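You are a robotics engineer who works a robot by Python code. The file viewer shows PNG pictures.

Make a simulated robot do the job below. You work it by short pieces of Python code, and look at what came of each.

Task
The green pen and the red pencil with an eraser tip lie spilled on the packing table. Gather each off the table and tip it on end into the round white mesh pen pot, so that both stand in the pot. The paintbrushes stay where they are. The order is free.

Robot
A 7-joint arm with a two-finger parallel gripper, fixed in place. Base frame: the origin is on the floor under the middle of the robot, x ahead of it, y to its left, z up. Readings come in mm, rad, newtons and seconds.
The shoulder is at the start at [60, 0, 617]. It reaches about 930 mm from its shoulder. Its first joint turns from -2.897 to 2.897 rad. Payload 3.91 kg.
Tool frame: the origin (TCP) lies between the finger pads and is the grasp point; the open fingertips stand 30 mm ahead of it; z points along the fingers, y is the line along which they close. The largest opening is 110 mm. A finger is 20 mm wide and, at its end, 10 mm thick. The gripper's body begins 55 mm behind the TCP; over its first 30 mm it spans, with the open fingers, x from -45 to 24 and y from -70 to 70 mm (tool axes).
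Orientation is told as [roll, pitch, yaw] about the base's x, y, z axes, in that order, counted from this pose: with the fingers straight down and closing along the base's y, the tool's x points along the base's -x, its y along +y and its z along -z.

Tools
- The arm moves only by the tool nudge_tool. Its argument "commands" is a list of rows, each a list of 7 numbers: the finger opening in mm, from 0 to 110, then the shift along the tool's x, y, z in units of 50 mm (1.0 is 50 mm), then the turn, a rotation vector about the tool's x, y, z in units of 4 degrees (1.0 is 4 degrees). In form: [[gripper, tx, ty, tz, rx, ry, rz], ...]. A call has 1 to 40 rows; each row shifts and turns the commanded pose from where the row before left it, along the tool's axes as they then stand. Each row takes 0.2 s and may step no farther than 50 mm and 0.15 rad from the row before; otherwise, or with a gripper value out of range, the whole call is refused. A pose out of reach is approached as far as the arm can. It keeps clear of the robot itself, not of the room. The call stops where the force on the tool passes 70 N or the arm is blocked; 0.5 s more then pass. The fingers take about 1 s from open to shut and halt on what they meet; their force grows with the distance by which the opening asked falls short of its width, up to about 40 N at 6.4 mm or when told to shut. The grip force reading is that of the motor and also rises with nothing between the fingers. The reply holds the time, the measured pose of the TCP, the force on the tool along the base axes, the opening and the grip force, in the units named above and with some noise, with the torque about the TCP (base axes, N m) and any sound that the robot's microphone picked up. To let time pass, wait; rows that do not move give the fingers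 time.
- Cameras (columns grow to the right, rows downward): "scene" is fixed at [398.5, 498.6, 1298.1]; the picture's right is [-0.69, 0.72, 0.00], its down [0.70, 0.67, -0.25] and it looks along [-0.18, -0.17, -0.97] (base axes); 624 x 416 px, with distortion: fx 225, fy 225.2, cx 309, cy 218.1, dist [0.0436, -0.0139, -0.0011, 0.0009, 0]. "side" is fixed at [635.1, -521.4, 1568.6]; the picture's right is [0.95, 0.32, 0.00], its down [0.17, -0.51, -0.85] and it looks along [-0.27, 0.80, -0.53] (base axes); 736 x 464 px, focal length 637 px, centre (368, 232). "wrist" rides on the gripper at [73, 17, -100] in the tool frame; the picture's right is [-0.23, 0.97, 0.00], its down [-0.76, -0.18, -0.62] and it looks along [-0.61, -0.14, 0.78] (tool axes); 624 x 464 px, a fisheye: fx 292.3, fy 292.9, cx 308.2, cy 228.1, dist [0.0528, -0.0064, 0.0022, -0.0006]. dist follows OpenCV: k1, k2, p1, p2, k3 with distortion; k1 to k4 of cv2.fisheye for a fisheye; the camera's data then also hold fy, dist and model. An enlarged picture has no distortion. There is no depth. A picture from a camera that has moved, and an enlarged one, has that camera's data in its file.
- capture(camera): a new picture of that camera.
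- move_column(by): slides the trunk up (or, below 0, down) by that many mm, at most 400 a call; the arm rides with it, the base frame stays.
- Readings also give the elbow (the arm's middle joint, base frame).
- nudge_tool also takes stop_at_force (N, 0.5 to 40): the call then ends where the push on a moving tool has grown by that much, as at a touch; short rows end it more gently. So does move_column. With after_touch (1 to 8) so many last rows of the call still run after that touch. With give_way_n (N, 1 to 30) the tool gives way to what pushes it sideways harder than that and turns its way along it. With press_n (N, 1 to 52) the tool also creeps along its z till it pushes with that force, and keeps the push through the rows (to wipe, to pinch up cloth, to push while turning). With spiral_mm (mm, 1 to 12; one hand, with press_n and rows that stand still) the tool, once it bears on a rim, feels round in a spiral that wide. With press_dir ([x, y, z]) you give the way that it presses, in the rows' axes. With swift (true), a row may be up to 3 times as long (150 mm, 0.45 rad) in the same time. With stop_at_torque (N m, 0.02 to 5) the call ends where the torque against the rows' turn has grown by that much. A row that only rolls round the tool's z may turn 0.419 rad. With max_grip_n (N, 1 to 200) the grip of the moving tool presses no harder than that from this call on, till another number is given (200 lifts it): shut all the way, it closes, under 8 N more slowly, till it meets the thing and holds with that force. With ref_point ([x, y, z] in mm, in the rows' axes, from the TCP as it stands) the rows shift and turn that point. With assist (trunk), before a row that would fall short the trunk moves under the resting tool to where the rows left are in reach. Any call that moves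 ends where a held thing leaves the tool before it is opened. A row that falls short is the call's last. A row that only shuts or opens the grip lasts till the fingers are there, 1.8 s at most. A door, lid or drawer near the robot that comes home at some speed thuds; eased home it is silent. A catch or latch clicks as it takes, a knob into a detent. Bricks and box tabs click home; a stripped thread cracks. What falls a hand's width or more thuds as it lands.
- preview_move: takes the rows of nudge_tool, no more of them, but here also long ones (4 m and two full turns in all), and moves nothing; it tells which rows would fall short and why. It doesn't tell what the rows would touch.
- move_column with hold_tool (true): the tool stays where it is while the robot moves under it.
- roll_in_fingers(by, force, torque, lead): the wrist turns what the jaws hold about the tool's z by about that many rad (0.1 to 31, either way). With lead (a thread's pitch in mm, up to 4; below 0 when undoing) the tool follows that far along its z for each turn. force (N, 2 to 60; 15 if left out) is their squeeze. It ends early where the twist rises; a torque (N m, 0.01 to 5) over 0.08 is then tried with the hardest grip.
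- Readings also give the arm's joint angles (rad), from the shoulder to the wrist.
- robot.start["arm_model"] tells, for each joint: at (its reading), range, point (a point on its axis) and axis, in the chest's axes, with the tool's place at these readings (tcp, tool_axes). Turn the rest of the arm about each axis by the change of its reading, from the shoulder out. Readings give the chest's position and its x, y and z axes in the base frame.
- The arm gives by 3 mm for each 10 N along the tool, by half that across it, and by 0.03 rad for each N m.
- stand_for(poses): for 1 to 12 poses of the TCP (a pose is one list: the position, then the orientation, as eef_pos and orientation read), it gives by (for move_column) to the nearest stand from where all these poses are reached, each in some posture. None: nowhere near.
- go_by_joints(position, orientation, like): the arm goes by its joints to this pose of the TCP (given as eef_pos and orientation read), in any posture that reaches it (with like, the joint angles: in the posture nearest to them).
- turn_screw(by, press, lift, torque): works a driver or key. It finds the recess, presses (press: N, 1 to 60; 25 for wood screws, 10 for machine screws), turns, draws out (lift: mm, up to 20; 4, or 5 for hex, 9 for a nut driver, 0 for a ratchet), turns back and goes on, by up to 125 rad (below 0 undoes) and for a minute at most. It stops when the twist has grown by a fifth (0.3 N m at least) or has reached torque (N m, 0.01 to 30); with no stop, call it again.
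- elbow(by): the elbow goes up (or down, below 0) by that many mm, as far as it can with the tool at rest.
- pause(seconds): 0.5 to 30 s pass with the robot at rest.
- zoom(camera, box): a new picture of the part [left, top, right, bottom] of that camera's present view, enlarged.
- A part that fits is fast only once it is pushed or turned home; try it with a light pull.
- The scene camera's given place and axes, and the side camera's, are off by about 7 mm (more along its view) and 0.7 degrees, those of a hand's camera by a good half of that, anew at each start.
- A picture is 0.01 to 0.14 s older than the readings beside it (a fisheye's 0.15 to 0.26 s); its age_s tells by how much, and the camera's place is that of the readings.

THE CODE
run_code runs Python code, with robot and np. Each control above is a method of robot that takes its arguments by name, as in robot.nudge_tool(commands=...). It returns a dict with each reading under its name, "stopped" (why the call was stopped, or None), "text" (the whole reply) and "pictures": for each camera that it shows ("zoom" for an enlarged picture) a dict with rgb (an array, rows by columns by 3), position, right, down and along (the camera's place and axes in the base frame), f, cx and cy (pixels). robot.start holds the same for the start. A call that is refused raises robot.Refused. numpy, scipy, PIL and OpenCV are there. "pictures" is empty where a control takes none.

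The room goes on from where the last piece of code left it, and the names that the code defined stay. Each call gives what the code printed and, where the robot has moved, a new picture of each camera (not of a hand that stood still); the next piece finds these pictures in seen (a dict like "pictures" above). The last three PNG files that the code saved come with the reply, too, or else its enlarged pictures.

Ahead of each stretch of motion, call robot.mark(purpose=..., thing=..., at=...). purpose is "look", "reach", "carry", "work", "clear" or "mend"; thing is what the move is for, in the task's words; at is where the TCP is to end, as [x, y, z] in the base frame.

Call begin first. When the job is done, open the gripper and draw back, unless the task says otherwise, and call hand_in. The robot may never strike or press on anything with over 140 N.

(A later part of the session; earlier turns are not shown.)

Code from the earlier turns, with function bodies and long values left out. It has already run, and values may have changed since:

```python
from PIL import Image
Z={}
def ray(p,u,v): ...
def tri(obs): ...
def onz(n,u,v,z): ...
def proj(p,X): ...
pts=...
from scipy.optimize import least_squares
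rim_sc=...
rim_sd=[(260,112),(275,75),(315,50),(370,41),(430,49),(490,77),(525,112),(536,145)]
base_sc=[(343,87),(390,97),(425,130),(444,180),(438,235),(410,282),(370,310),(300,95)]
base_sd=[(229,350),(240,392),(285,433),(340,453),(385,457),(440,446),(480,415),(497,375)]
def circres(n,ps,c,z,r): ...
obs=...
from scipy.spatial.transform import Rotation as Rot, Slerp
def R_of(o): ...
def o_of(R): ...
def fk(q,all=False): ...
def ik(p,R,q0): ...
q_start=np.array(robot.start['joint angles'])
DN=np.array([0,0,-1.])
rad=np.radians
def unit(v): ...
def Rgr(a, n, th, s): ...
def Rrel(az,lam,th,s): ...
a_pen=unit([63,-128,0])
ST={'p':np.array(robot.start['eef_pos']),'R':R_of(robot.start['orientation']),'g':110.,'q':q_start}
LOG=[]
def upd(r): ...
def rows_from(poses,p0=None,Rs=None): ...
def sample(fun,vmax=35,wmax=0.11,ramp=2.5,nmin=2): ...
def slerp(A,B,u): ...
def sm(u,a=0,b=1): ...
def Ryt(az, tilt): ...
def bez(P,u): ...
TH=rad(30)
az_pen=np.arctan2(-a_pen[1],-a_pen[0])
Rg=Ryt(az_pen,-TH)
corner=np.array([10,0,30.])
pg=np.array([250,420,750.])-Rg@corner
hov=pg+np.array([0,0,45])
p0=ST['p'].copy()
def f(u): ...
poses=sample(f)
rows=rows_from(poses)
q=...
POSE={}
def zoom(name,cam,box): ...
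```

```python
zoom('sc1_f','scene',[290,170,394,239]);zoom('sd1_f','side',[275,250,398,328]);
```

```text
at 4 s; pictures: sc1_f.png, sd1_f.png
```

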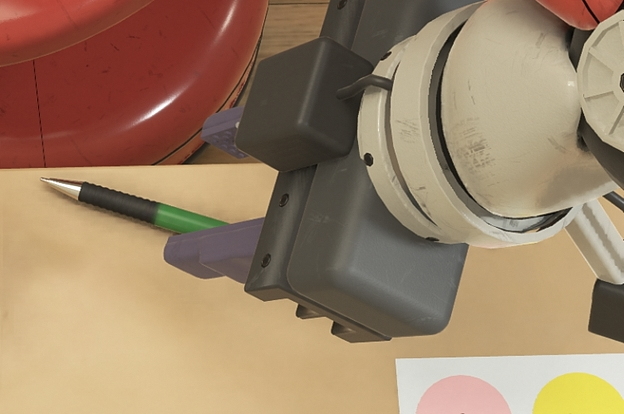

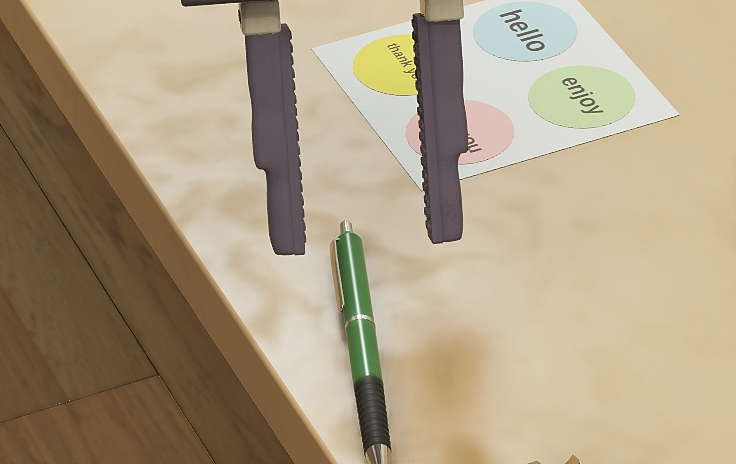

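```python
def tool_ray(n,u,v):
    o,d=ray(Z[n],u,v);p,R=POSE[n];return R.T@(o-p),R.T@d
for u,v,y in [(114,336,-21),(163,462,-21),(469,259,21)]:
    o,d=tool_ray('wr1_tip',u,v);print(o,o+d*(y-o[1])/d[1],o+d*(30-o[2])/d[2])
feat={'pen_tip':[('sc_pen',94,136),('sd_pen',383,373),('wr_pen',57,445),('wr1_tip',339,340),('sc1_f',41,179)],
'pen_btn':[('sc_pen',508,260),('sd_pen',345,103),('wr_pen',525,197),('wr1_btn',232,94)],
'pen_ring':[('sc_pen',333,209),('sd_pen',360,204),('wr_pen',314,306),('wr1_btn',398,574),('wr1_tip',228,22)],
'pcl_tip':pts['pcl_tip'],'pcl_end':pts['pcl_end'],'pcl_fer':pts['pcl_fer'],
'stk':pts['stk'],'stk2':pts['stk2']+[('wr0_stk',121,350),('sc1_f',395.5,358.5)],
'stk3':[('sc_area',549,88),('sd_pencil',163,316)],'stk4':[('sc_area',466,188),('sd_pencil',531,383)],
'card_y_r':obs['card_y_r']+[('wr1_pot',353,140)],'card_y_l':obs['card_y_l'],'card_p_r':obs['card_p_r'],'glue':obs['glue_top']}
# fingertip corners: (picture,u,v, sign x, sign y, opening)
fing=[('wr1_tip',114,336,1,-1,40.3),('wr1_tip',163,462,-1,-1,40.3),('wr1_tip',469,259,1,1,40.3),
('sd1_f',305,253,-1,-1,40.3),('sd1_f',434,243,-1,1,40.3)]
cams=['scene','side','wrist']
def corr(n,x):
    p=dict(Z[n]);i=cams.index(p['cam']);B=np.c_[p['right'],p['down'],p['along']]
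    p['position']=p['position']+B@x[6*i:6*i+3];B=B@Rot.from_rotvec(x[6*i+3:6*i+6]).as_matrix()
    p['right'],p['down'],p['along']=B.T;return p
def perp(p,u,v,X):
    o,d=ray(p,u,v);e=(X-o)-d*((X-o)@d);return e
def BA(extra=None):
    keys=list(feat);X0=np.array([tri(feat[k])[0] for k in keys])
    def res(x):
        X=x[22:].reshape(-1,3);r=[]
        for i,(s,a) in enumerate([(5,0.5),(5,0.5),(3,0.3)]):
            r+=list(x[6*i:6*i+3]/[s,s,1.5*s])+list(x[6*i+3:6*i+6]/rad(a))
        zt,hx,dy,tz=x[18:22];r+=[(hx-9)/2,(dy-0.7)/1,(tz-30)/0.5]
        for k,P in zip(keys,X):
            for n,u,v in feat[k]: r+=list(perp(corr(n,x),u,v,P)/(1.2 if ('area' in n or n in('wr_pen','wr_pencil','wr0_stk','wr1_pot')) else 0.5))
            if k.startswith('stk'): r.append((P[2]-zt-0.2)/0.2)
            if k.startswith('pen'): r.append((P[2]-zt-5.3)/0.6)
            if k.startswith('pcl'): r.append((P[2]-zt-3.7)/0.5)
        for n,u,v,sx,sy,w in fing:
            p,R=POSE[n];r+=list(perp(corr(n,x),u,v,p+R@[sx*hx,sy*(w/2+dy),tz])/0.5)
        if extra: r+=extra(x)
        return np.array(r)
    s=least_squares(res,np.r_[np.zeros(18),749,9,0.7,30,X0.ravel()],x_scale='jac')
    sd=np.sqrt(np.diag(np.linalg.inv(s.jac.T@s.jac)))
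    print('cost',s.cost,len(s.fun),'cams',s.x[:18].reshape(3,6),'table etc',s.x[18:22],sd[18:22])
    F=dict(zip(keys,s.x[22:].reshape(-1,3)))
    for k in keys: print(k,F[k],[round(float(np.linalg.norm(perp(corr(n,s.x),u,v,F[k]))),1) for n,u,v in feat[k]])
    return s.x,F
X,F=BA()
def onzc(n,u,v,z):
    o,d=ray(corr(n,X),u,v);return o+d*(z-o[2])/d[2]
def circ(sets,z0):
    s=least_squares(lambda x:[np.linalg.norm(onzc(n,u,v,x[2])[:2]-x[:2])-x[3] for n,ps in sets for u,v in ps],[593,412,z0,42]);return s.x
print(circ([('sc_pot',rim_sc),('sd_pot',rim_sd)],842),circ([('sc_pot',base_sc),('sd_pot',base_sd)],750))
print([ST['R'].T@(F[k]-ST['p']) for k in ('pen_tip','pen_ring','pen_btn')])
```

```text
[  74.691   16.423 -100.151] [  9.269 -21.     26.576] [  7.501 -22.011  30.   ]
[  74.691   16.423 -100.151] [-10.054 -21.     27.414] [-11.772 -21.759  30.   ]
[  74.691   16.423 -100.151] [11.942 21.    21.946] [ 7.803 21.302 30.   ]
cost 338.5867830599988 169 cams [[-3.796 -0.079 -5.433 -0.002  0.013  0.02 ]
 [ 6.024 14.086  6.26   0.012 -0.002  0.037]
 [-0.098  4.067 -9.635  0.025 -0.004  0.016]] table etc [748.938   9.847   2.047  30.076] [0.777 0.356 0.259 0.487]
pen_tip [282.503 348.484 754.094] [0.9, 1.7, 1.8, 2.4, 1.0]
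pen_btn [220.075 479.758 753.698] [1.1, 0.2, 3.0, 1.6]
pen_ring [246.868 424.61  755.24 ] [0.3, 1.0, 2.0, 0.5, 0.6]
pcl_tip [227.9   806.043 752.255] [0.1, 1.1, 4.9]
pcl_end [183.465 633.917 752.962] [0.3, 0.5]
pcl_fer [189.773 657.572 753.285] [1.1, 0.9, 3.2]
stk [243.871 657.329 749.063] [0.4, 0.7]
stk2 [237.849 511.017 749.138] [0.0, 0.1, 0.7, 0.1]
stk3 [167.347 585.776 749.19 ] [1.6, 0.5]
stk4 [314.442 581.436 749.03 ] [3.3, 0.9]
card_y_r [472.325 496.758 795.309] [7.3, 15.3, 18.2]
card_y_l [402.88  574.596 814.993] [0.3, 0.3]
card_p_r [507.271 527.83  812.295] [1.6, 1.6]
glue [493.438 275.975 839.612] [0.1, 0.1]
[595.022 407.624 835.372  42.211] [592.002 409.155 738.377  40.656]
[array([-36.337,  -3.861, 104.655]), array([35.941, -2.432, 61.76 ]), array([89.857, -2.279, 32.526])]
at 4 s; pictures: none, as the robot has not moved
```

```python
feat['card_y_r']=obs['card_y_r']
r=robot.capture(camera='wrist');print(r['text'],list(r.keys()))
w0=robot.start['pictures']['wrist']
def camB(p): return np.c_[p['right'],p['down'],p['along']]
Rs0=R_of(robot.start['orientation'])
print(Rs0.T@(w0['position']-robot.start['eef_pos']),Rs0.T@camB(w0))
for w in (r['pictures']['wrist'],Z['wr1_tip'],Z['wr1'],seen['wrist']):
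    print(w['position'],ST['R'].T@(w['position']-ST['p']),(ST['R'].T@camB(w)).ravel())
print(LOG[-1]['pictures'].keys())
X,F=BA()
print(circ([('sc_pot',rim_sc),('sd_pot',rim_sd)],842),circ([('sc_pot',base_sc),('sd_pot',base_sd)],750))
print([ST['R'].T@(F[k]-ST['p']) for k in ('pen_tip','pen_ring','pen_btn')])
```

```text
taken ['stopped', 'text', 'taken', 'pictures']
[ 73.448  17.222 -99.526] [[-0.228 -0.761 -0.607]
 [ 0.974 -0.179 -0.14 ]
 [-0.002 -0.623  0.782]]
[213.4 535.5 876.3] [  74.691   16.423 -100.151] [-0.225 -0.761 -0.609  0.974 -0.179 -0.137 -0.005 -0.624  0.781]
[213.4 535.5 876.3] [  74.691   16.423 -100.151] [-0.225 -0.761 -0.609  0.974 -0.179 -0.137 -0.005 -0.624  0.781]
[213.4 535.5 876.3] [  74.691   16.423 -100.151] [-0.225 -0.761 -0.609  0.974 -0.179 -0.137 -0.005 -0.624  0.781]
[213.4 535.5 876.3] [  74.691   16.423 -100.151] [-0.225 -0.761 -0.609  0.974 -0.179 -0.137 -0.005 -0.624  0.781]
dict_keys([])
cost 10.61100078226901 166 cams [[ 0.795  0.634 -3.755 -0.     0.001  0.004]
 [-0.098 -5.69   4.35  -0.001 -0.001 -0.003]
 [ 0.099 -1.808  1.569  0.001 -0.003  0.005]] table etc [751.158   9.471   1.085  29.912] [0.783 0.361 0.264 0.487]
pen_tip [284.571 347.082 755.952] [0.3, 0.7, 0.8, 0.1, 0.3]
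pen_btn [221.723 475.282 756.26 ] [0.2, 0.2, 0.9, 0.3]
pen_ring [248.083 422.059 757.187] [0.4, 0.6, 0.9, 0.4, 0.1]
pcl_tip [223.9   797.947 754.849] [0.1, 0.1, 0.9]
pcl_end [182.382 627.68  754.759] [0.1, 0.1]
pcl_fer [188.319 650.943 755.19 ] [0.5, 0.6, 0.9]
stk [241.895 652.557 751.35 ] [0.1, 0.2]
stk2 [238.342 507.434 751.352] [0.1, 0.2, 0.2, 0.1]
stk3 [167.791 578.146 751.345] [0.5, 0.1]
stk4 [312.849 581.441 751.349] [0.5, 0.1]
card_y_r [473.042 498.49  825.063] [0.8, 0.8]
card_y_l [400.202 572.635 824.378] [0.0, 0.0]
card_p_r [503.828 529.146 824.252] [0.5, 0.5]
glue [494.537 281.738 848.135] [0.0, 0.0]
[591.641 414.21  848.248  41.484] [591.967 413.883 752.874  41.188]
[array([-39.142,  -2.617, 104.127]), array([32.522, -2.458, 61.481]), array([84.466, -2.761, 32.67 ])]
at 4 s; pictures: none, as the robot has not moved
```

```python
a_pen=F['pen_tip']-F['pen_btn'];a_pen[2]=0;a_pen=unit(a_pen)
Rg=Rgr(a_pen,DN,TH,-1)
c=F['pen_tip']-83*a_pen;c[2]=752.0
pg=c-Rg@corner;print(pg)
p0=ST['p'].copy();Rs=ST['R'].copy();p1=pg+[0,0,6]
poses=sample(lambda u:(p0+(p1-p0)*np.array([min(1,u*1.5),min(1,u*1.5),u]),slerp(Rs,Rg,u),40-12*u),vmax=18,ramp=2)
robot.mark(purpose='reach',thing='green pen',at=[float(x) for x in pg])
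r=robot.nudge_tool(commands=rows_from(poses));upd(r)
if not r['stopped']:
    dz=min(7,ST['p'][2]-pg[2])
    p0=ST['p'].copy()
    upd(robot.nudge_tool(commands=rows_from([(p0+DN*dz*u,ST['R'],28) for u in (0.4,0.7,0.88,1)]),stop_at_force=3))
zoom('wr2','wrist',[235,110,375,250]);zoom('sd2','side',[275,270,398,348]);
```

```text
[245.245 427.301 782.981]
time: 5.4
eef_pos: [244.1, 426.6, 788.7]
orientation: [0.0, -0.527, -1.113]
wrist_force: [0.3, 0.2, 0.1]
torque: [0.01, 0.02, -0.01]
width: 29.3
finger_force: 0.1
joint angles: [-1.655, 0.459, -0.553, 1.194, -0.183, 1.873, 2.199]
elbow: [62.3, 197.4, 938.7]
joints allow a turn about the tool's z of: [1.047, -5.585]
trunk travel left (down, up): [-172.0, 18.0]
chest position: [0.2, 3.1, 617.0]
chest axes: [[1.0, 0.0, -0.0002], [0.0, 1.0, -0.0039], [0.0002, 0.0039, 1.0]]
time: 6.4
eef_pos: [244.2, 426.0, 782.2]
orientation: [0.0, -0.525, -1.113]
wrist_force: [-0.1, 0.6, -0.2]
torque: [0.03, 0.0, -0.01]
width: 29.3
finger_force: 0.1
joint angles: [-1.658, 0.459, -0.552, 1.213, -0.182, 1.855, 2.206]
elbow: [62.3, 197.4, 938.7]
joints allow a turn about the tool's z of: [0.873, -5.585]
trunk travel left (down, up): [-172.0, 18.0]
chest position: [0.2, 3.1, 617.0]
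chest axes: [[1.0, 0.0, -0.0001], [0.0, 1.0, -0.004], [0.0001, 0.004, 1.0]]
at 6 s; pictures: scene, wrist, side, wr2.png, sd2.png
```

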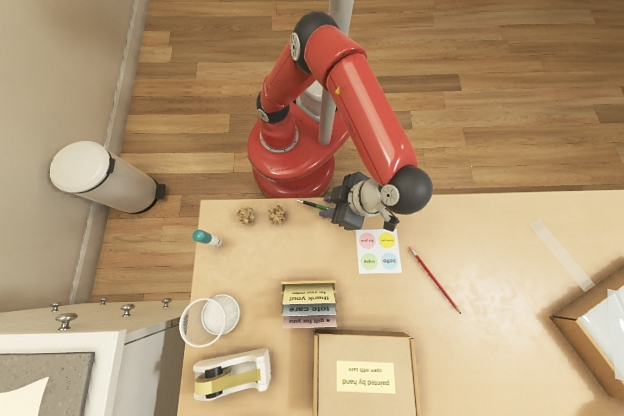

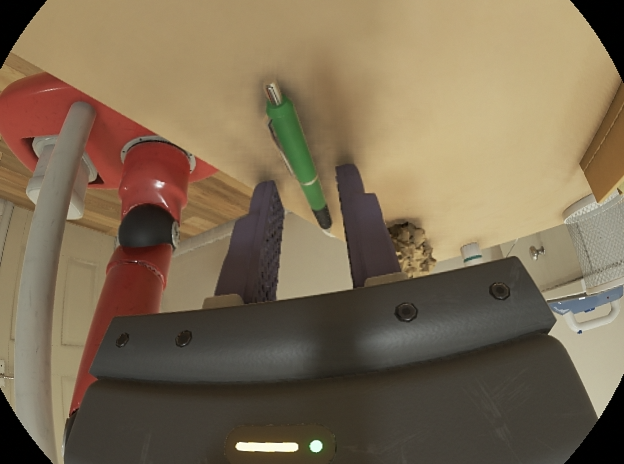

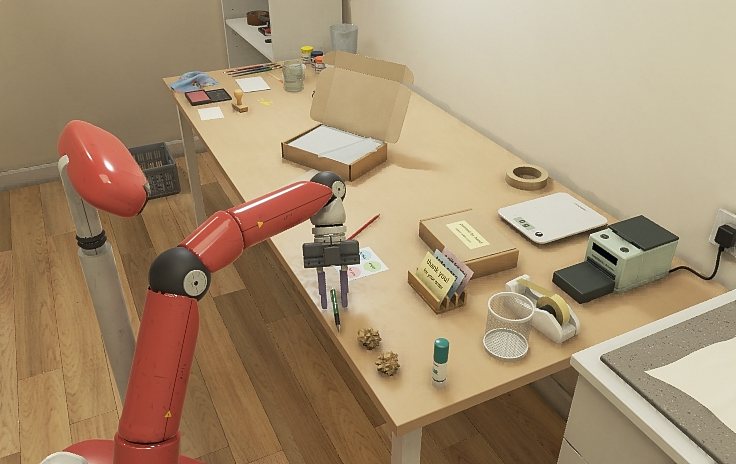

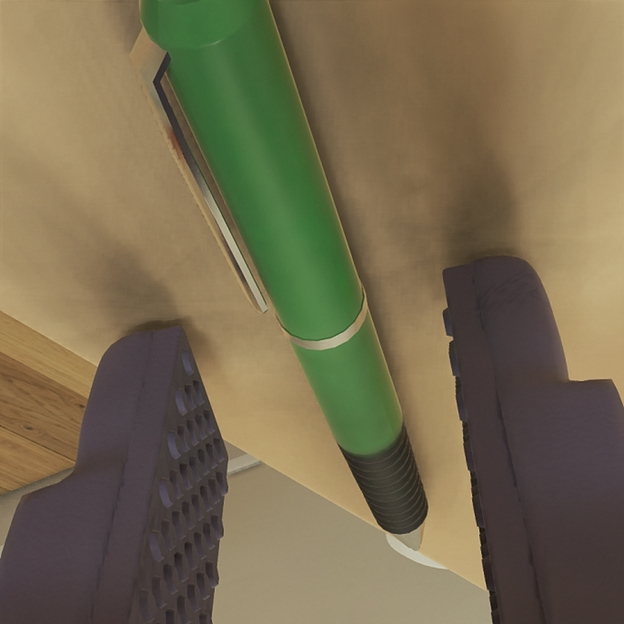

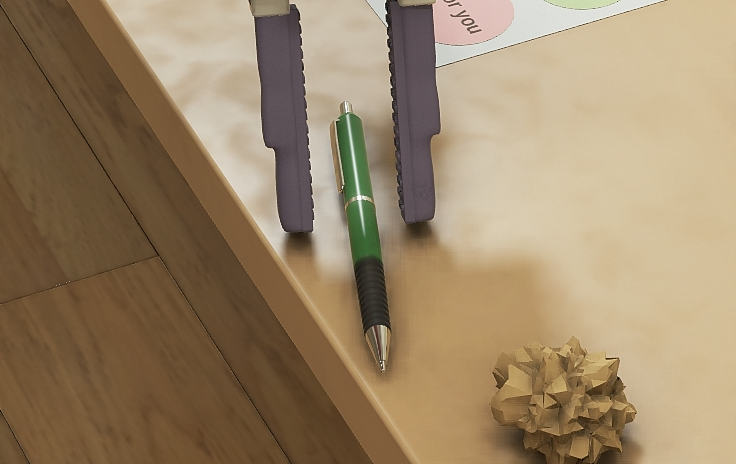

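```python
upd(robot.nudge_tool(commands=[[0,0,0,0,0,0,0]],max_grip_n=22))
zoom('wr3','wrist',[235,110,375,250]);zoom('sd3','side',[275,270,398,348]);
print([ST['R'].T@(F[k]-ST['p']) for k in ('pen_tip','pen_ring','pen_btn')])
```

```text
time: 7.8
eef_pos: [244.4, 426.7, 782.8]
orientation: [-0.006, -0.522, -1.111]
wrist_force: [0.9, 0.4, -0.2]
mean force: [0.2, -0.09, -0.26]
torque: [0.0, -0.01, 0.01]
width: 8.8
finger_force: 22.4
joint angles: [-1.655, 0.457, -0.55, 1.211, -0.178, 1.857, 2.203]
elbow: [65.7, 196.5, 939.1]
joints allow a turn about the tool's z of: [0.873, -5.585]
trunk travel left (down, up): [-172.0, 18.0]
chest position: [0.2, 3.1, 617.0]
chest axes: [[1.0, 0.0, -0.0002], [0.0, 1.0, -0.0039], [0.0002, 0.0039, 1.0]]
[array([-63.913,   1.073,  67.731]), array([ 7.749,  1.391, 25.083]), array([59.695,  1.215, -3.727])]
at 8 s; pictures: scene, wrist, side, wr3.png, sd3.png
```

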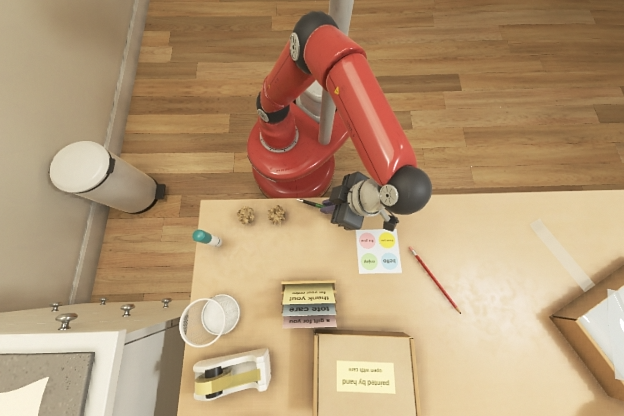

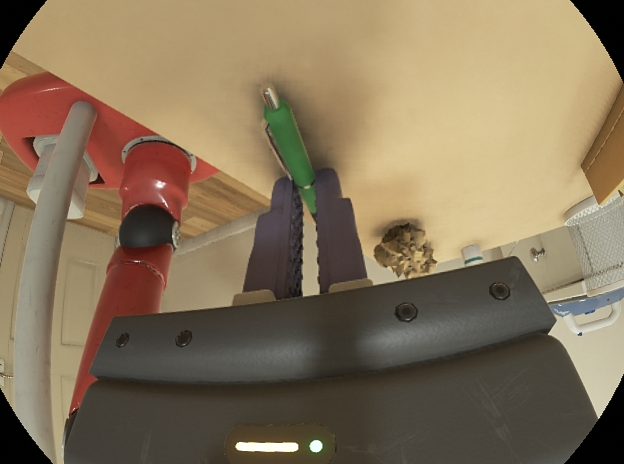

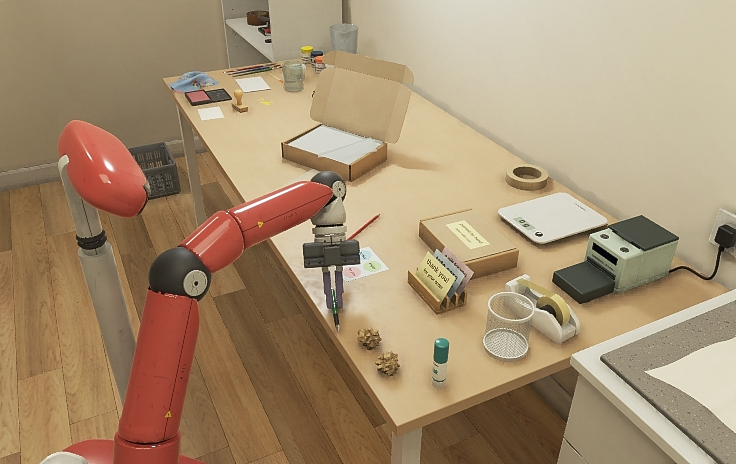

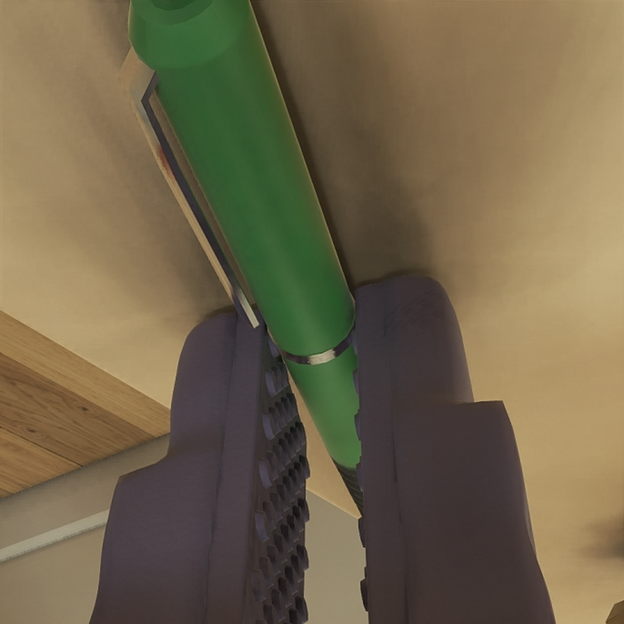

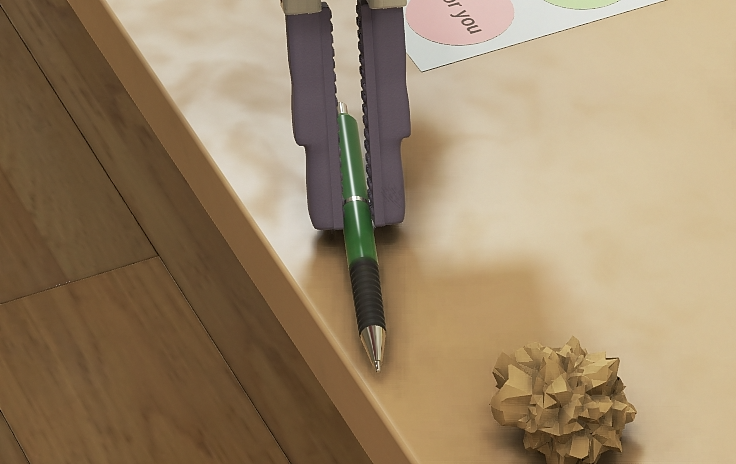

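```python
POT=np.array([591.7,414.0]);RIM=849.
tipT=np.array([-63.9,0,67.3]);btnT=np.array([59.7,0,-4.5])
def relpose(az,T,off,zt,tipT):
    R=Ryt(az,T);return np.r_[POT+off,zt]-R@tipT,R
AZ=rad(65);hv=np.array([np.cos(AZ),np.sin(AZ)])
ph,Rh=relpose(AZ,rad(56),0*hv,872,tipT)
p0=ST['p'].copy();Rs=ST['R'].copy();az0=np.arctan2(Rs[1,0],Rs[0,0])
E=Ryt(az0,-TH).T@Rs
def f(u):
    w=np.clip((u-0.03)/0.97,0,1)
    return bez([p0,p0+[0,0,130],[400,400,1000],ph],u), Ryt(az0+(AZ-az0)*sm(u,0.1,1),-TH+(rad(56)+TH)*w)@slerp(E,np.eye(3),u),0
poses=sample(f,vmax=32,wmax=0.105);rows=rows_from(poses);print(len(rows),ph)
q=ST['q']
for P,Q,g in poses:
    q,e=ik(P,Q,q);print(P,'tip',P+Q@tipT,'btn z',round((P+Q@btnT)[2]),q,round(e,1))
pr,Rr=relpose(AZ,rad(40),-11*hv,756,tipT)
print(robot.preview_move(commands=rows_from(poses+[(pr,Rr,0)]))['text'])
```

```text
21 [583.222 395.818 962.609]
[244.515 426.68  788.898] tip [283.63  346.795 762.425] btn z 763 [-1.647  0.47  -0.55   1.184 -0.175  1.877  2.195] 0.0
[245.902 426.447 804.664] tip [284.505 347.635 774.481] btn z 781 [-1.632  0.456 -0.549  1.144 -0.154  1.896  2.18 ] 0.0
[251.102 425.599 828.277] tip [288.078 349.835 789.482] btn z 810 [-1.594  0.428 -0.546  1.09  -0.095  1.905  2.157] 0.0
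[259.573 424.269 850.053] tip [293.207 351.548 803.224] btn z 838 [-1.544  0.411 -0.547  1.028 -0.024  1.919  2.146] 0.0
[270.434 422.631 869.283] tip [299.404 352.925 815.299] btn z 862 [-1.486  0.405 -0.55   0.964  0.053  1.934  2.152] 0.0
[282.972 420.818 886.054] tip [306.684 354.343 825.793] btn z 884 [-1.425  0.405 -0.554  0.903  0.132  1.945  2.171] 0.0
[296.779 418.905 900.72 ] tip [315.115 356.053 834.949] btn z 904 [-1.364  0.408 -0.559  0.848  0.209  1.95   2.201] 0.0
[311.649 416.937 913.616] tip [324.803 358.189 842.989] btn z 921 [-1.303  0.412 -0.563  0.8    0.283  1.947  2.238] 0.0
[327.5   414.936 925.   ] tip [335.879 360.813 850.08 ] btn z 937 [-1.244  0.416 -0.566  0.76   0.352  1.934  2.279] 0.0
[344.319 412.919 935.051] tip [348.497 363.935 856.338] btn z 951 [-1.189  0.419 -0.57   0.73   0.416  1.91   2.321] 0.0
[362.146 410.896 943.887] tip [362.826 367.538 861.838] btn z 964 [-1.139  0.42  -0.574  0.71   0.472  1.875  2.362] 0.0
[381.069 408.878 951.574] tip [379.057 371.584 866.618] btn z 976 [-1.093  0.419 -0.58   0.7    0.523  1.828  2.399] 0.0
[401.219 406.873 958.128] tip [397.41  376.025 870.685] btn z 986 [-1.053  0.417 -0.586  0.702  0.567  1.769  2.43 ] 0.0
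[422.782 404.892 963.516] tip [418.14  380.813 874.011] btn z 996 [-1.018  0.413 -0.593  0.714  0.607  1.699  2.455] 0.0
[446.008 402.951 967.644] tip [441.553 385.91  876.527] btn z 1004 [-0.986  0.41  -0.6    0.734  0.645  1.619  2.47 ] 0.0
[471.231 401.073 970.341] tip [468.014 391.302 878.11 ] btn z 1010 [-0.954  0.409 -0.606  0.761  0.685  1.528  2.474] 0.0
[498.866 399.297 971.324] tip [497.93  397.013 878.553] btn z 1015 [-0.92   0.412 -0.608  0.791  0.733  1.429  2.463] 0.0
[528.929 397.712 970.192] tip [531.177 403.054 877.569] btn z 1017 [-0.878  0.423 -0.602  0.821  0.794  1.327  2.432] 0.0
[559.206 396.497 966.828] tip [564.968 409.099 875.065] btn z 1017 [-0.826  0.443 -0.584  0.841  0.872  1.235  2.378] 0.0
[577.239 395.963 963.788] tip [585.061 412.763 872.853] btn z 1015 [-0.79   0.461 -0.567  0.847  0.927  1.188  2.335] 0.0
[583.222 395.818 962.609] tip [591.7 414.  872. ] btn z 1015 [-0.777  0.469 -0.56   0.847  0.946  1.174  2.319] 0.0
every row is in reach
at 8 s; pictures: scene, wrist, side
```

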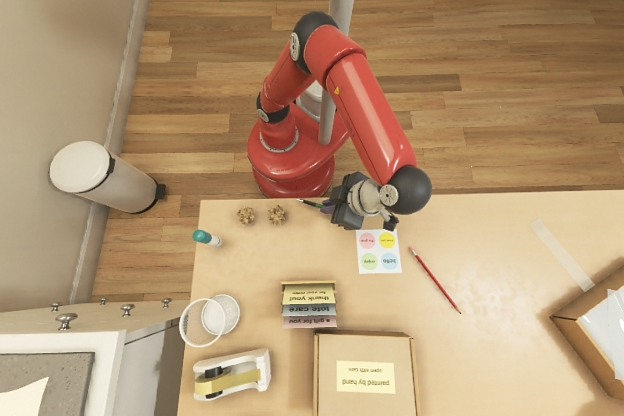

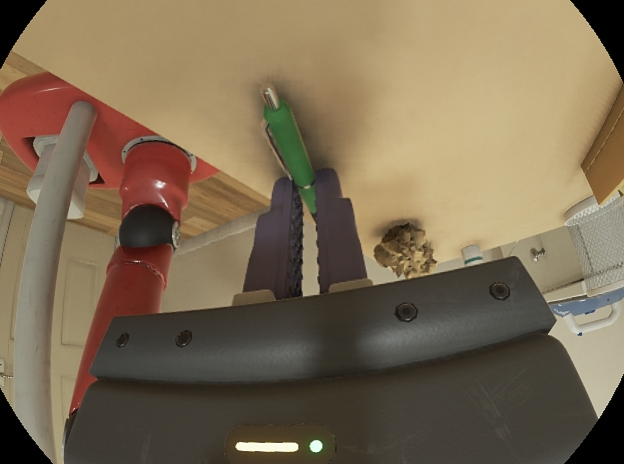

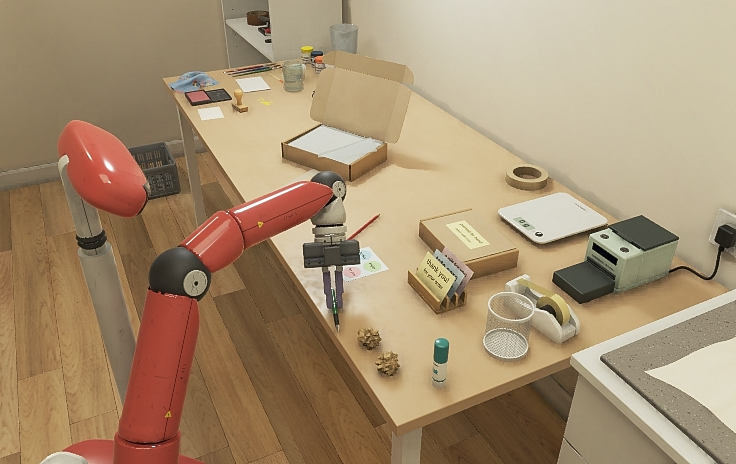

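```python
robot.mark(purpose='carry',thing='green pen',at=[float(x) for x in pr])
upd(robot.nudge_tool(commands=rows));print(ph,o_of(Rh))
zoom('wr4','wrist',[215,60,415,260]);zoom('sd4','side',[400,190,660,354]);zoom('sc4','scene',[90,240,290,374]);
```

```text
time: 12.8
eef_pos: [583.1, 393.5, 964.3]
orientation: [0.004, 0.982, -2.004]
wrist_force: [0.6, 0.2, 0.0]
torque: [-0.02, 0.04, 0.0]
width: 8.8
finger_force: 22.9
joint angles: [-0.778, 0.457, -0.564, 0.859, 0.953, 1.173, 2.309]
elbow: [213.8, 119.9, 941.0]
joints allow a turn about the tool's z of: [0.698, -5.411]
trunk travel left (down, up): [-172.0, 18.0]
chest position: [1.4, 1.8, 617.4]
chest axes: [[1.0, 0.0, -0.0021], [0.0, 1.0, -0.0028], [0.0021, 0.0028, 1.0]]
[583.222 395.818 962.609] [ 0.     0.977 -2.007]
at 13 s; pictures: scene, wrist, side, wr4.png, sd4.png, sc4.png
```

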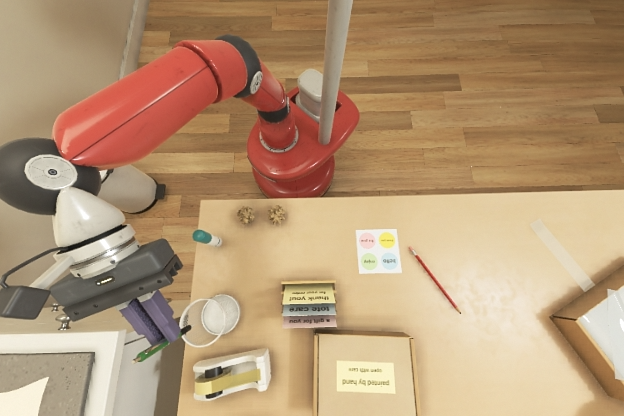

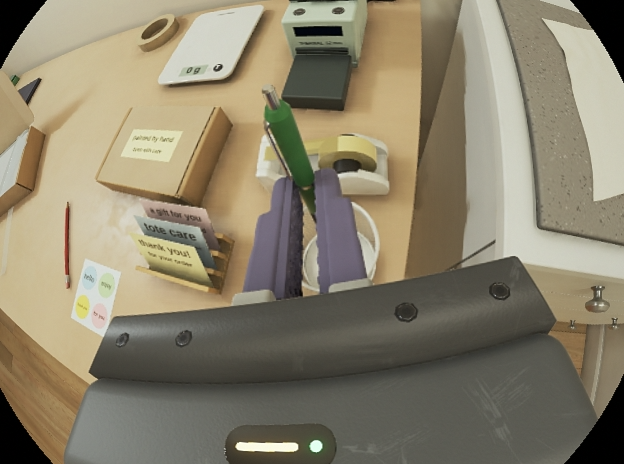

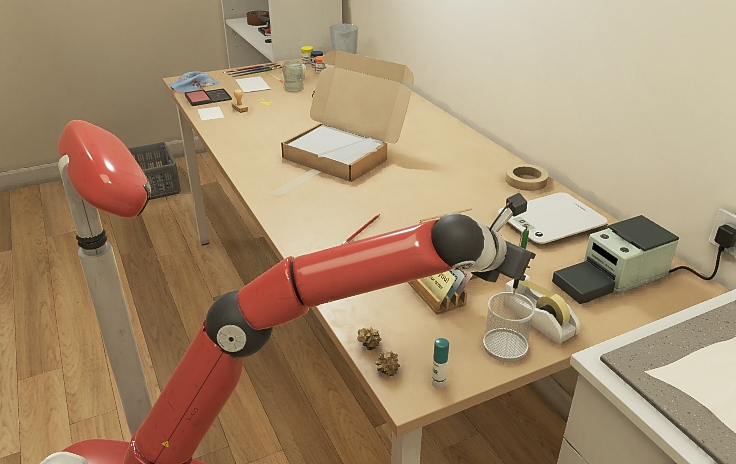

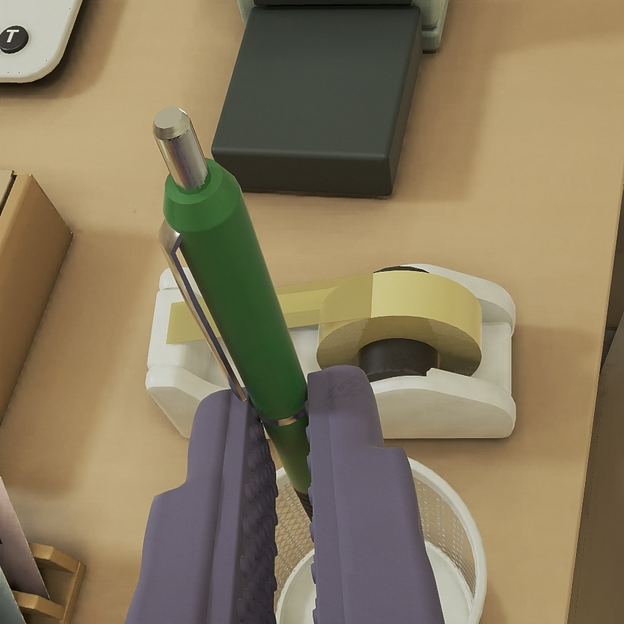

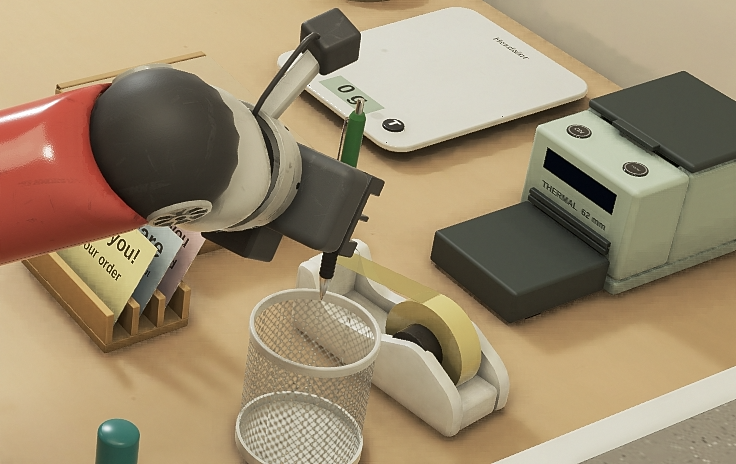

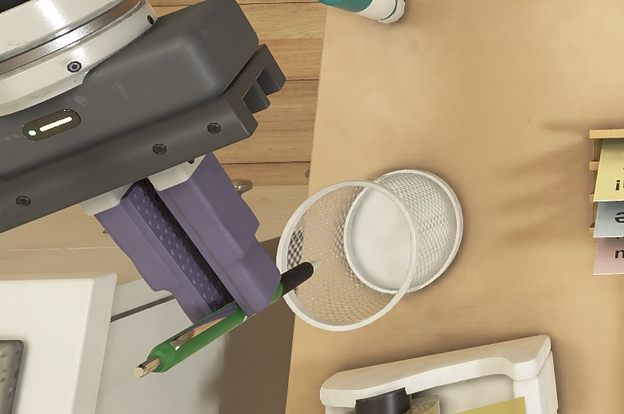

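```python
zoom('sc4b','scene',[125,290,229,359]);zoom('wr4_pcl','wrist',[30,190,140,340]);zoom('wr4_pot','wrist',[280,190,400,310]);
def tric(obs):
    A=np.zeros((3,3));b=np.zeros(3);rs=[]
    for n,u,v in obs:
        o,d=ray(corr(n,X),u,v);M=np.eye(3)-np.outer(d,d);A+=M;b+=M@o;rs.append((o,M))
    x=np.linalg.solve(A,b)
    return x,[round(float(np.linalg.norm(M@(x-o))),1) for o,M in rs]
print(tric([('sc4',324,260),('sd4',322,301)]),ST['p']+ST['R']@tipT)
print(tric([('sc4',138,372),('sd4',360,99)]),ST['p']+ST['R']@btnT)
import cv2
def overlay(n,curves,out=None):
    im=Z[n]['rgb'].copy();p=corr(n,X)
    for C in curves:
        for u,v in proj(p,np.atleast_2d(C)): cv2.circle(im,(int(round(u)),int(round(v))),1,(0,0,255),-1)
    Image.fromarray(im).save(out or n+'.png')
t=np.linspace(0,2*np.pi,60)
ring=lambda c,r,z:np.c_[c[0]+r*np.cos(t),c[1]+r*np.sin(t),z+0*t]
overlay('wr4_pot',[ring(POT,41.4,848.5)])
```

```text
(array([592.901, 411.814, 872.608]), [0.2, 0.2]) [591.941 411.975 873.785]
(array([ 596.84 ,  421.773, 1016.321]), [0.7, 0.7]) [ 595.431  420.203 1016.446]
at 13 s; pictures: sc4b.png, wr4_pcl.png, wr4_pot.png
```

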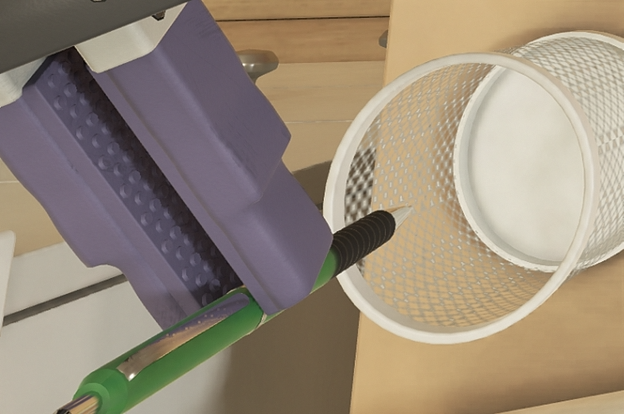

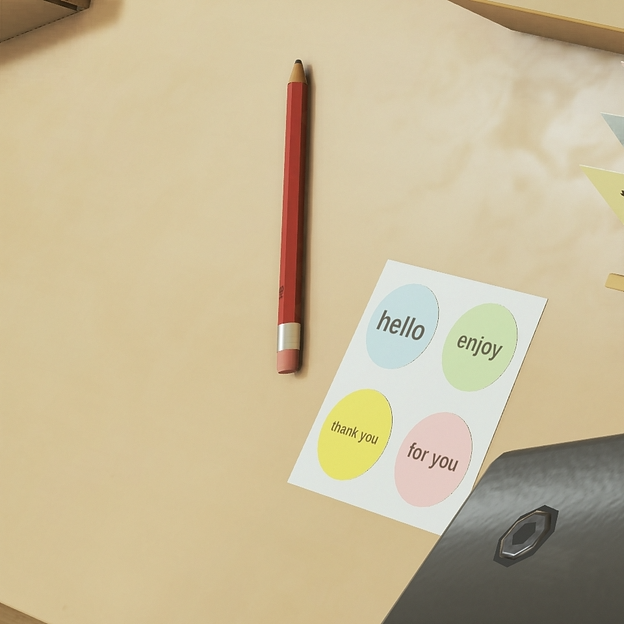

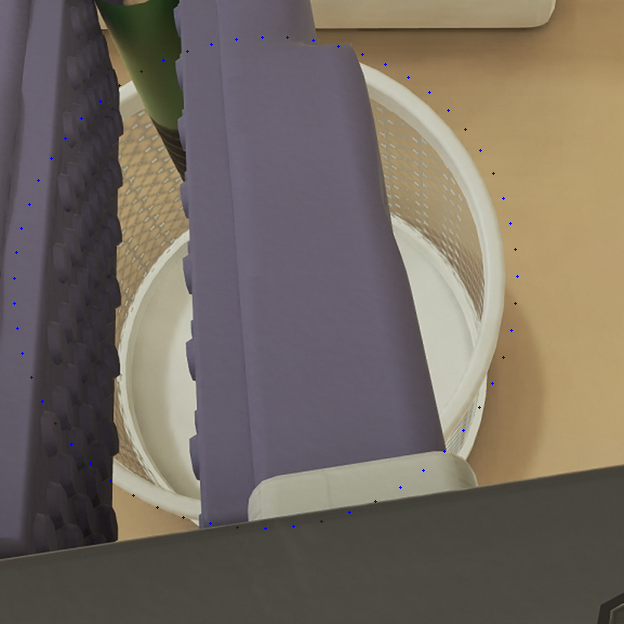

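```python
POT=np.array([590.5,414.5])
p0=ST['p'].copy();Rs=ST['R'].copy();t0=p0+Rs@tipT
pr,Rr=relpose(AZ,rad(40),-11*hv,756,tipT)
t1=np.r_[POT-10*hv,788]
def f(u):
    R=slerp(Rs,Rr,u);return t0+(t1-t0)*u-R@tipT,R,0
poses=sample(f,vmax=24,wmax=0.08,ramp=2)
r=robot.nudge_tool(commands=rows_from(poses));upd(r);print('tip',ST['p']+ST['R']@tipT,t1)
if not r['stopped'] and np.linalg.norm(ST['p']+ST['R']@tipT-t1)<5:
    p0=ST['p'].copy();Rs=ST['R'].copy()
    poses=sample(lambda u:(p0+(pr-p0)*u,slerp(Rs,Rr,u),0),vmax=5,ramp=1.2)
    upd(robot.nudge_tool(commands=rows_from(poses),stop_at_force=2.5));print('tip',ST['p']+ST['R']@tipT,pr)
zoom('wr5','wrist',[200,70,420,290]);zoom('sd5','side',[400,230,620,369]);zoom('sc5','scene',[125,265,275,365]);
```

```text
time: 14.5
eef_pos: [587.4, 411.6, 878.5]
orientation: [-0.002, 0.695, -2.008]
wrist_force: [-0.3, -0.1, -0.6]
torque: [-0.02, 0.0, 0.03]
width: 8.8
finger_force: 22.5
joint angles: [-0.812, 0.583, -0.592, 0.787, 0.792, 1.318, 2.4]
elbow: [233.5, 155.9, 915.8]
joints allow a turn about the tool's z of: [0.524, -5.585]
trunk travel left (down, up): [-172.0, 18.0]
chest position: [1.5, 2.0, 617.4]
chest axes: [[1.0, 0.0, -0.0022], [0.0, 1.0, -0.0031], [0.0022, 0.0031, 1.0]]
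tip [584.746 406.239 785.889] [586.274 405.437 788.   ]
time: 16.4
eef_pos: [588.8, 408.0, 850.4]
orientation: [0.002, 0.703, -2.005]
wrist_force: [-0.2, 0.1, 0.1]
torque: [0.0, 0.02, 0.02]
width: 8.8
finger_force: 22.1
joint angles: [-0.848, 0.545, -0.583, 0.946, 0.787, 1.211, 2.328]
elbow: [220.7, 153.0, 925.3]
joints allow a turn about the tool's z of: [0.698, -5.585]
trunk travel left (down, up): [-172.0, 18.0]
chest position: [1.4, 2.0, 617.4]
chest axes: [[1.0, 0.0, -0.0022], [0.0, 1.0, -0.0031], [0.0022, 0.0031, 1.0]]
tip [586.718 403.19  757.745] [588.256 409.688 848.629]
at 16 s; pictures: scene, wrist, side, wr5.png, sd5.png, sc5.png
```

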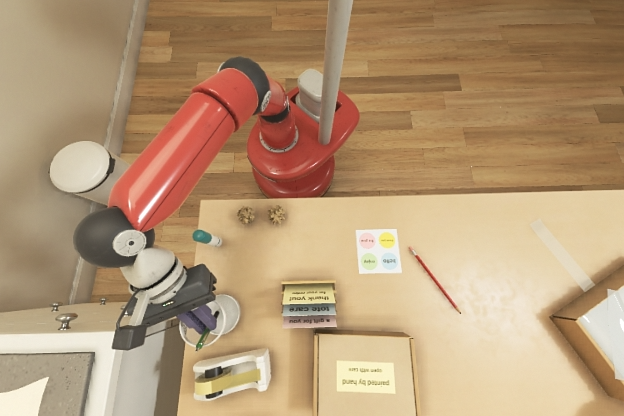

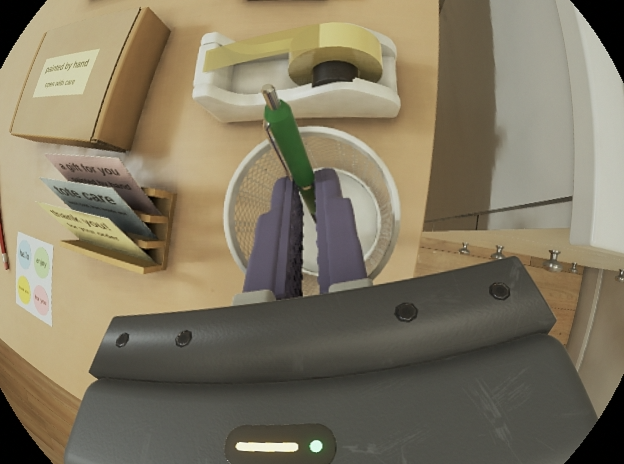

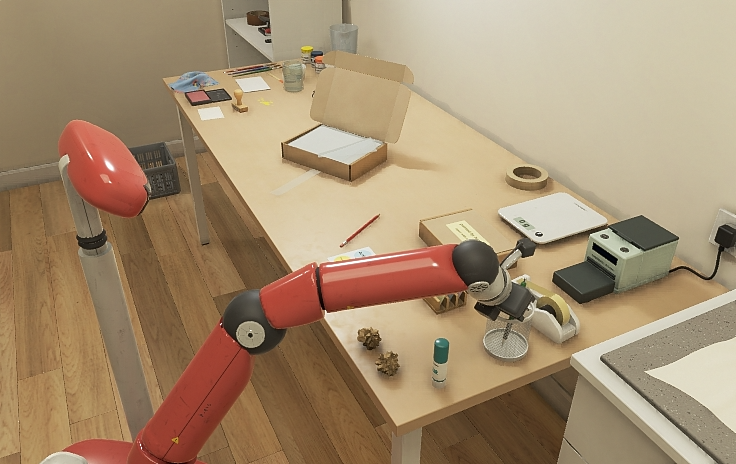

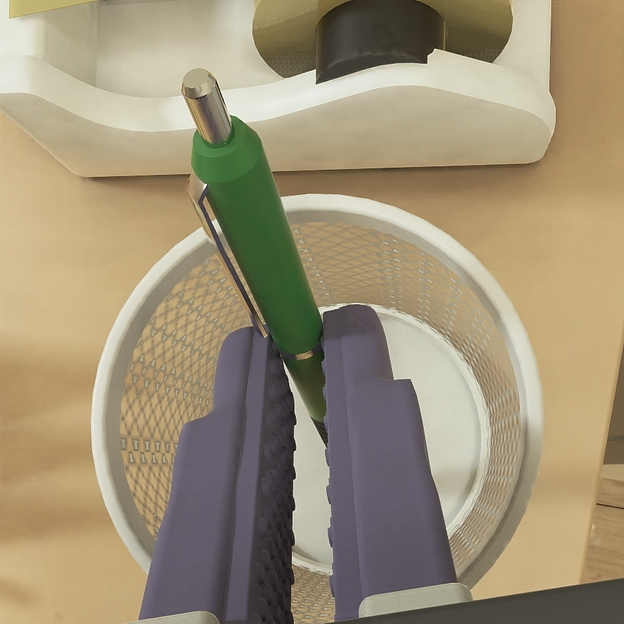

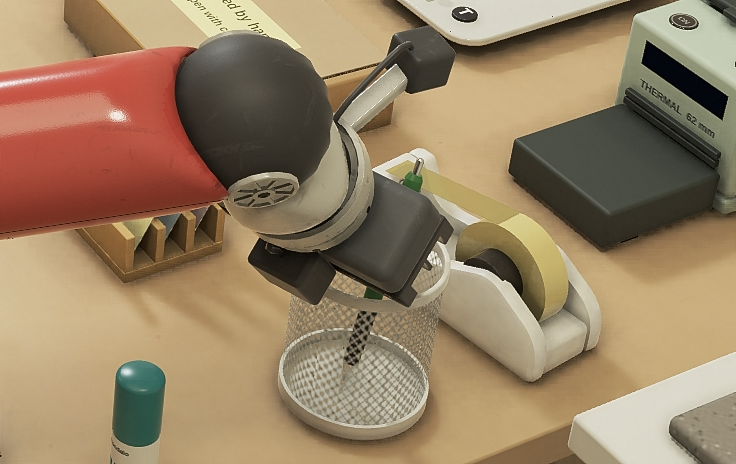

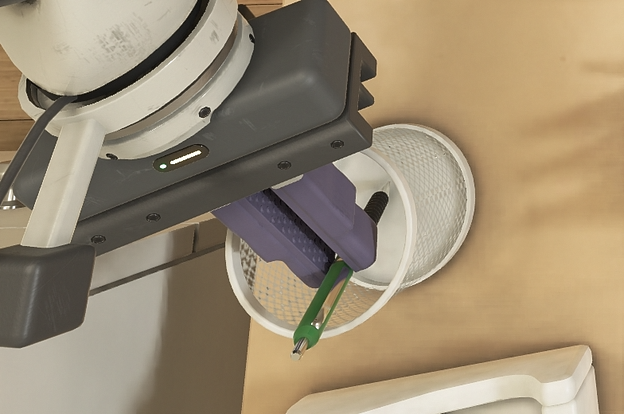

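```python
rim5=[(92,430),(330,194),(543,420),(470,592),(148,578),(150,272),(480,262)]
s=least_squares(lambda x:[np.linalg.norm(onzc('wr5',u,v,x[2])[:2]-x[:2])-41.4 for u,v in rim5],[590,414,848]);print(s.x,s.fun)
robot.mark(purpose='clear',thing='green pen',at=[float(x) for x in ST['p']-55*ST['R'][:,2]])
upd(robot.nudge_tool(commands=[[18,0,0,0,0,0,0]]))
zoom('wr6','wrist',[200,70,420,290]);zoom('sd6','side',[400,230,620,369]);zoom('sc6','scene',[125,265,275,365]);
```

```text
[589.124 415.108 843.501] [-0.172  0.193 -0.218  0.059  0.177 -0.1    0.056]
time: 16.9
eef_pos: [589.1, 408.2, 850.3]
orientation: [0.001, 0.699, -2.006]
wrist_force: [0.1, -1.0, -0.3]
mean force: [-0.36, 0.07, -0.24]
torque: [-0.02, 0.02, 0.0]
width: 17.7
finger_force: 0.1
joint angles: [-0.846, 0.546, -0.583, 0.942, 0.787, 1.213, 2.33]
elbow: [220.9, 152.8, 920.9]
joints allow a turn about the tool's z of: [0.698, -5.585]
trunk travel left (down, up): [-172.0, 18.0]
chest position: [1.4, 2.0, 617.4]
chest axes: [[1.0, 0.0, -0.0022], [0.0, 1.0, -0.0031], [0.0022, 0.0031, 1.0]]
at 17 s; pictures: scene, wrist, side, wr6.png, sd6.png, sc6.png
```

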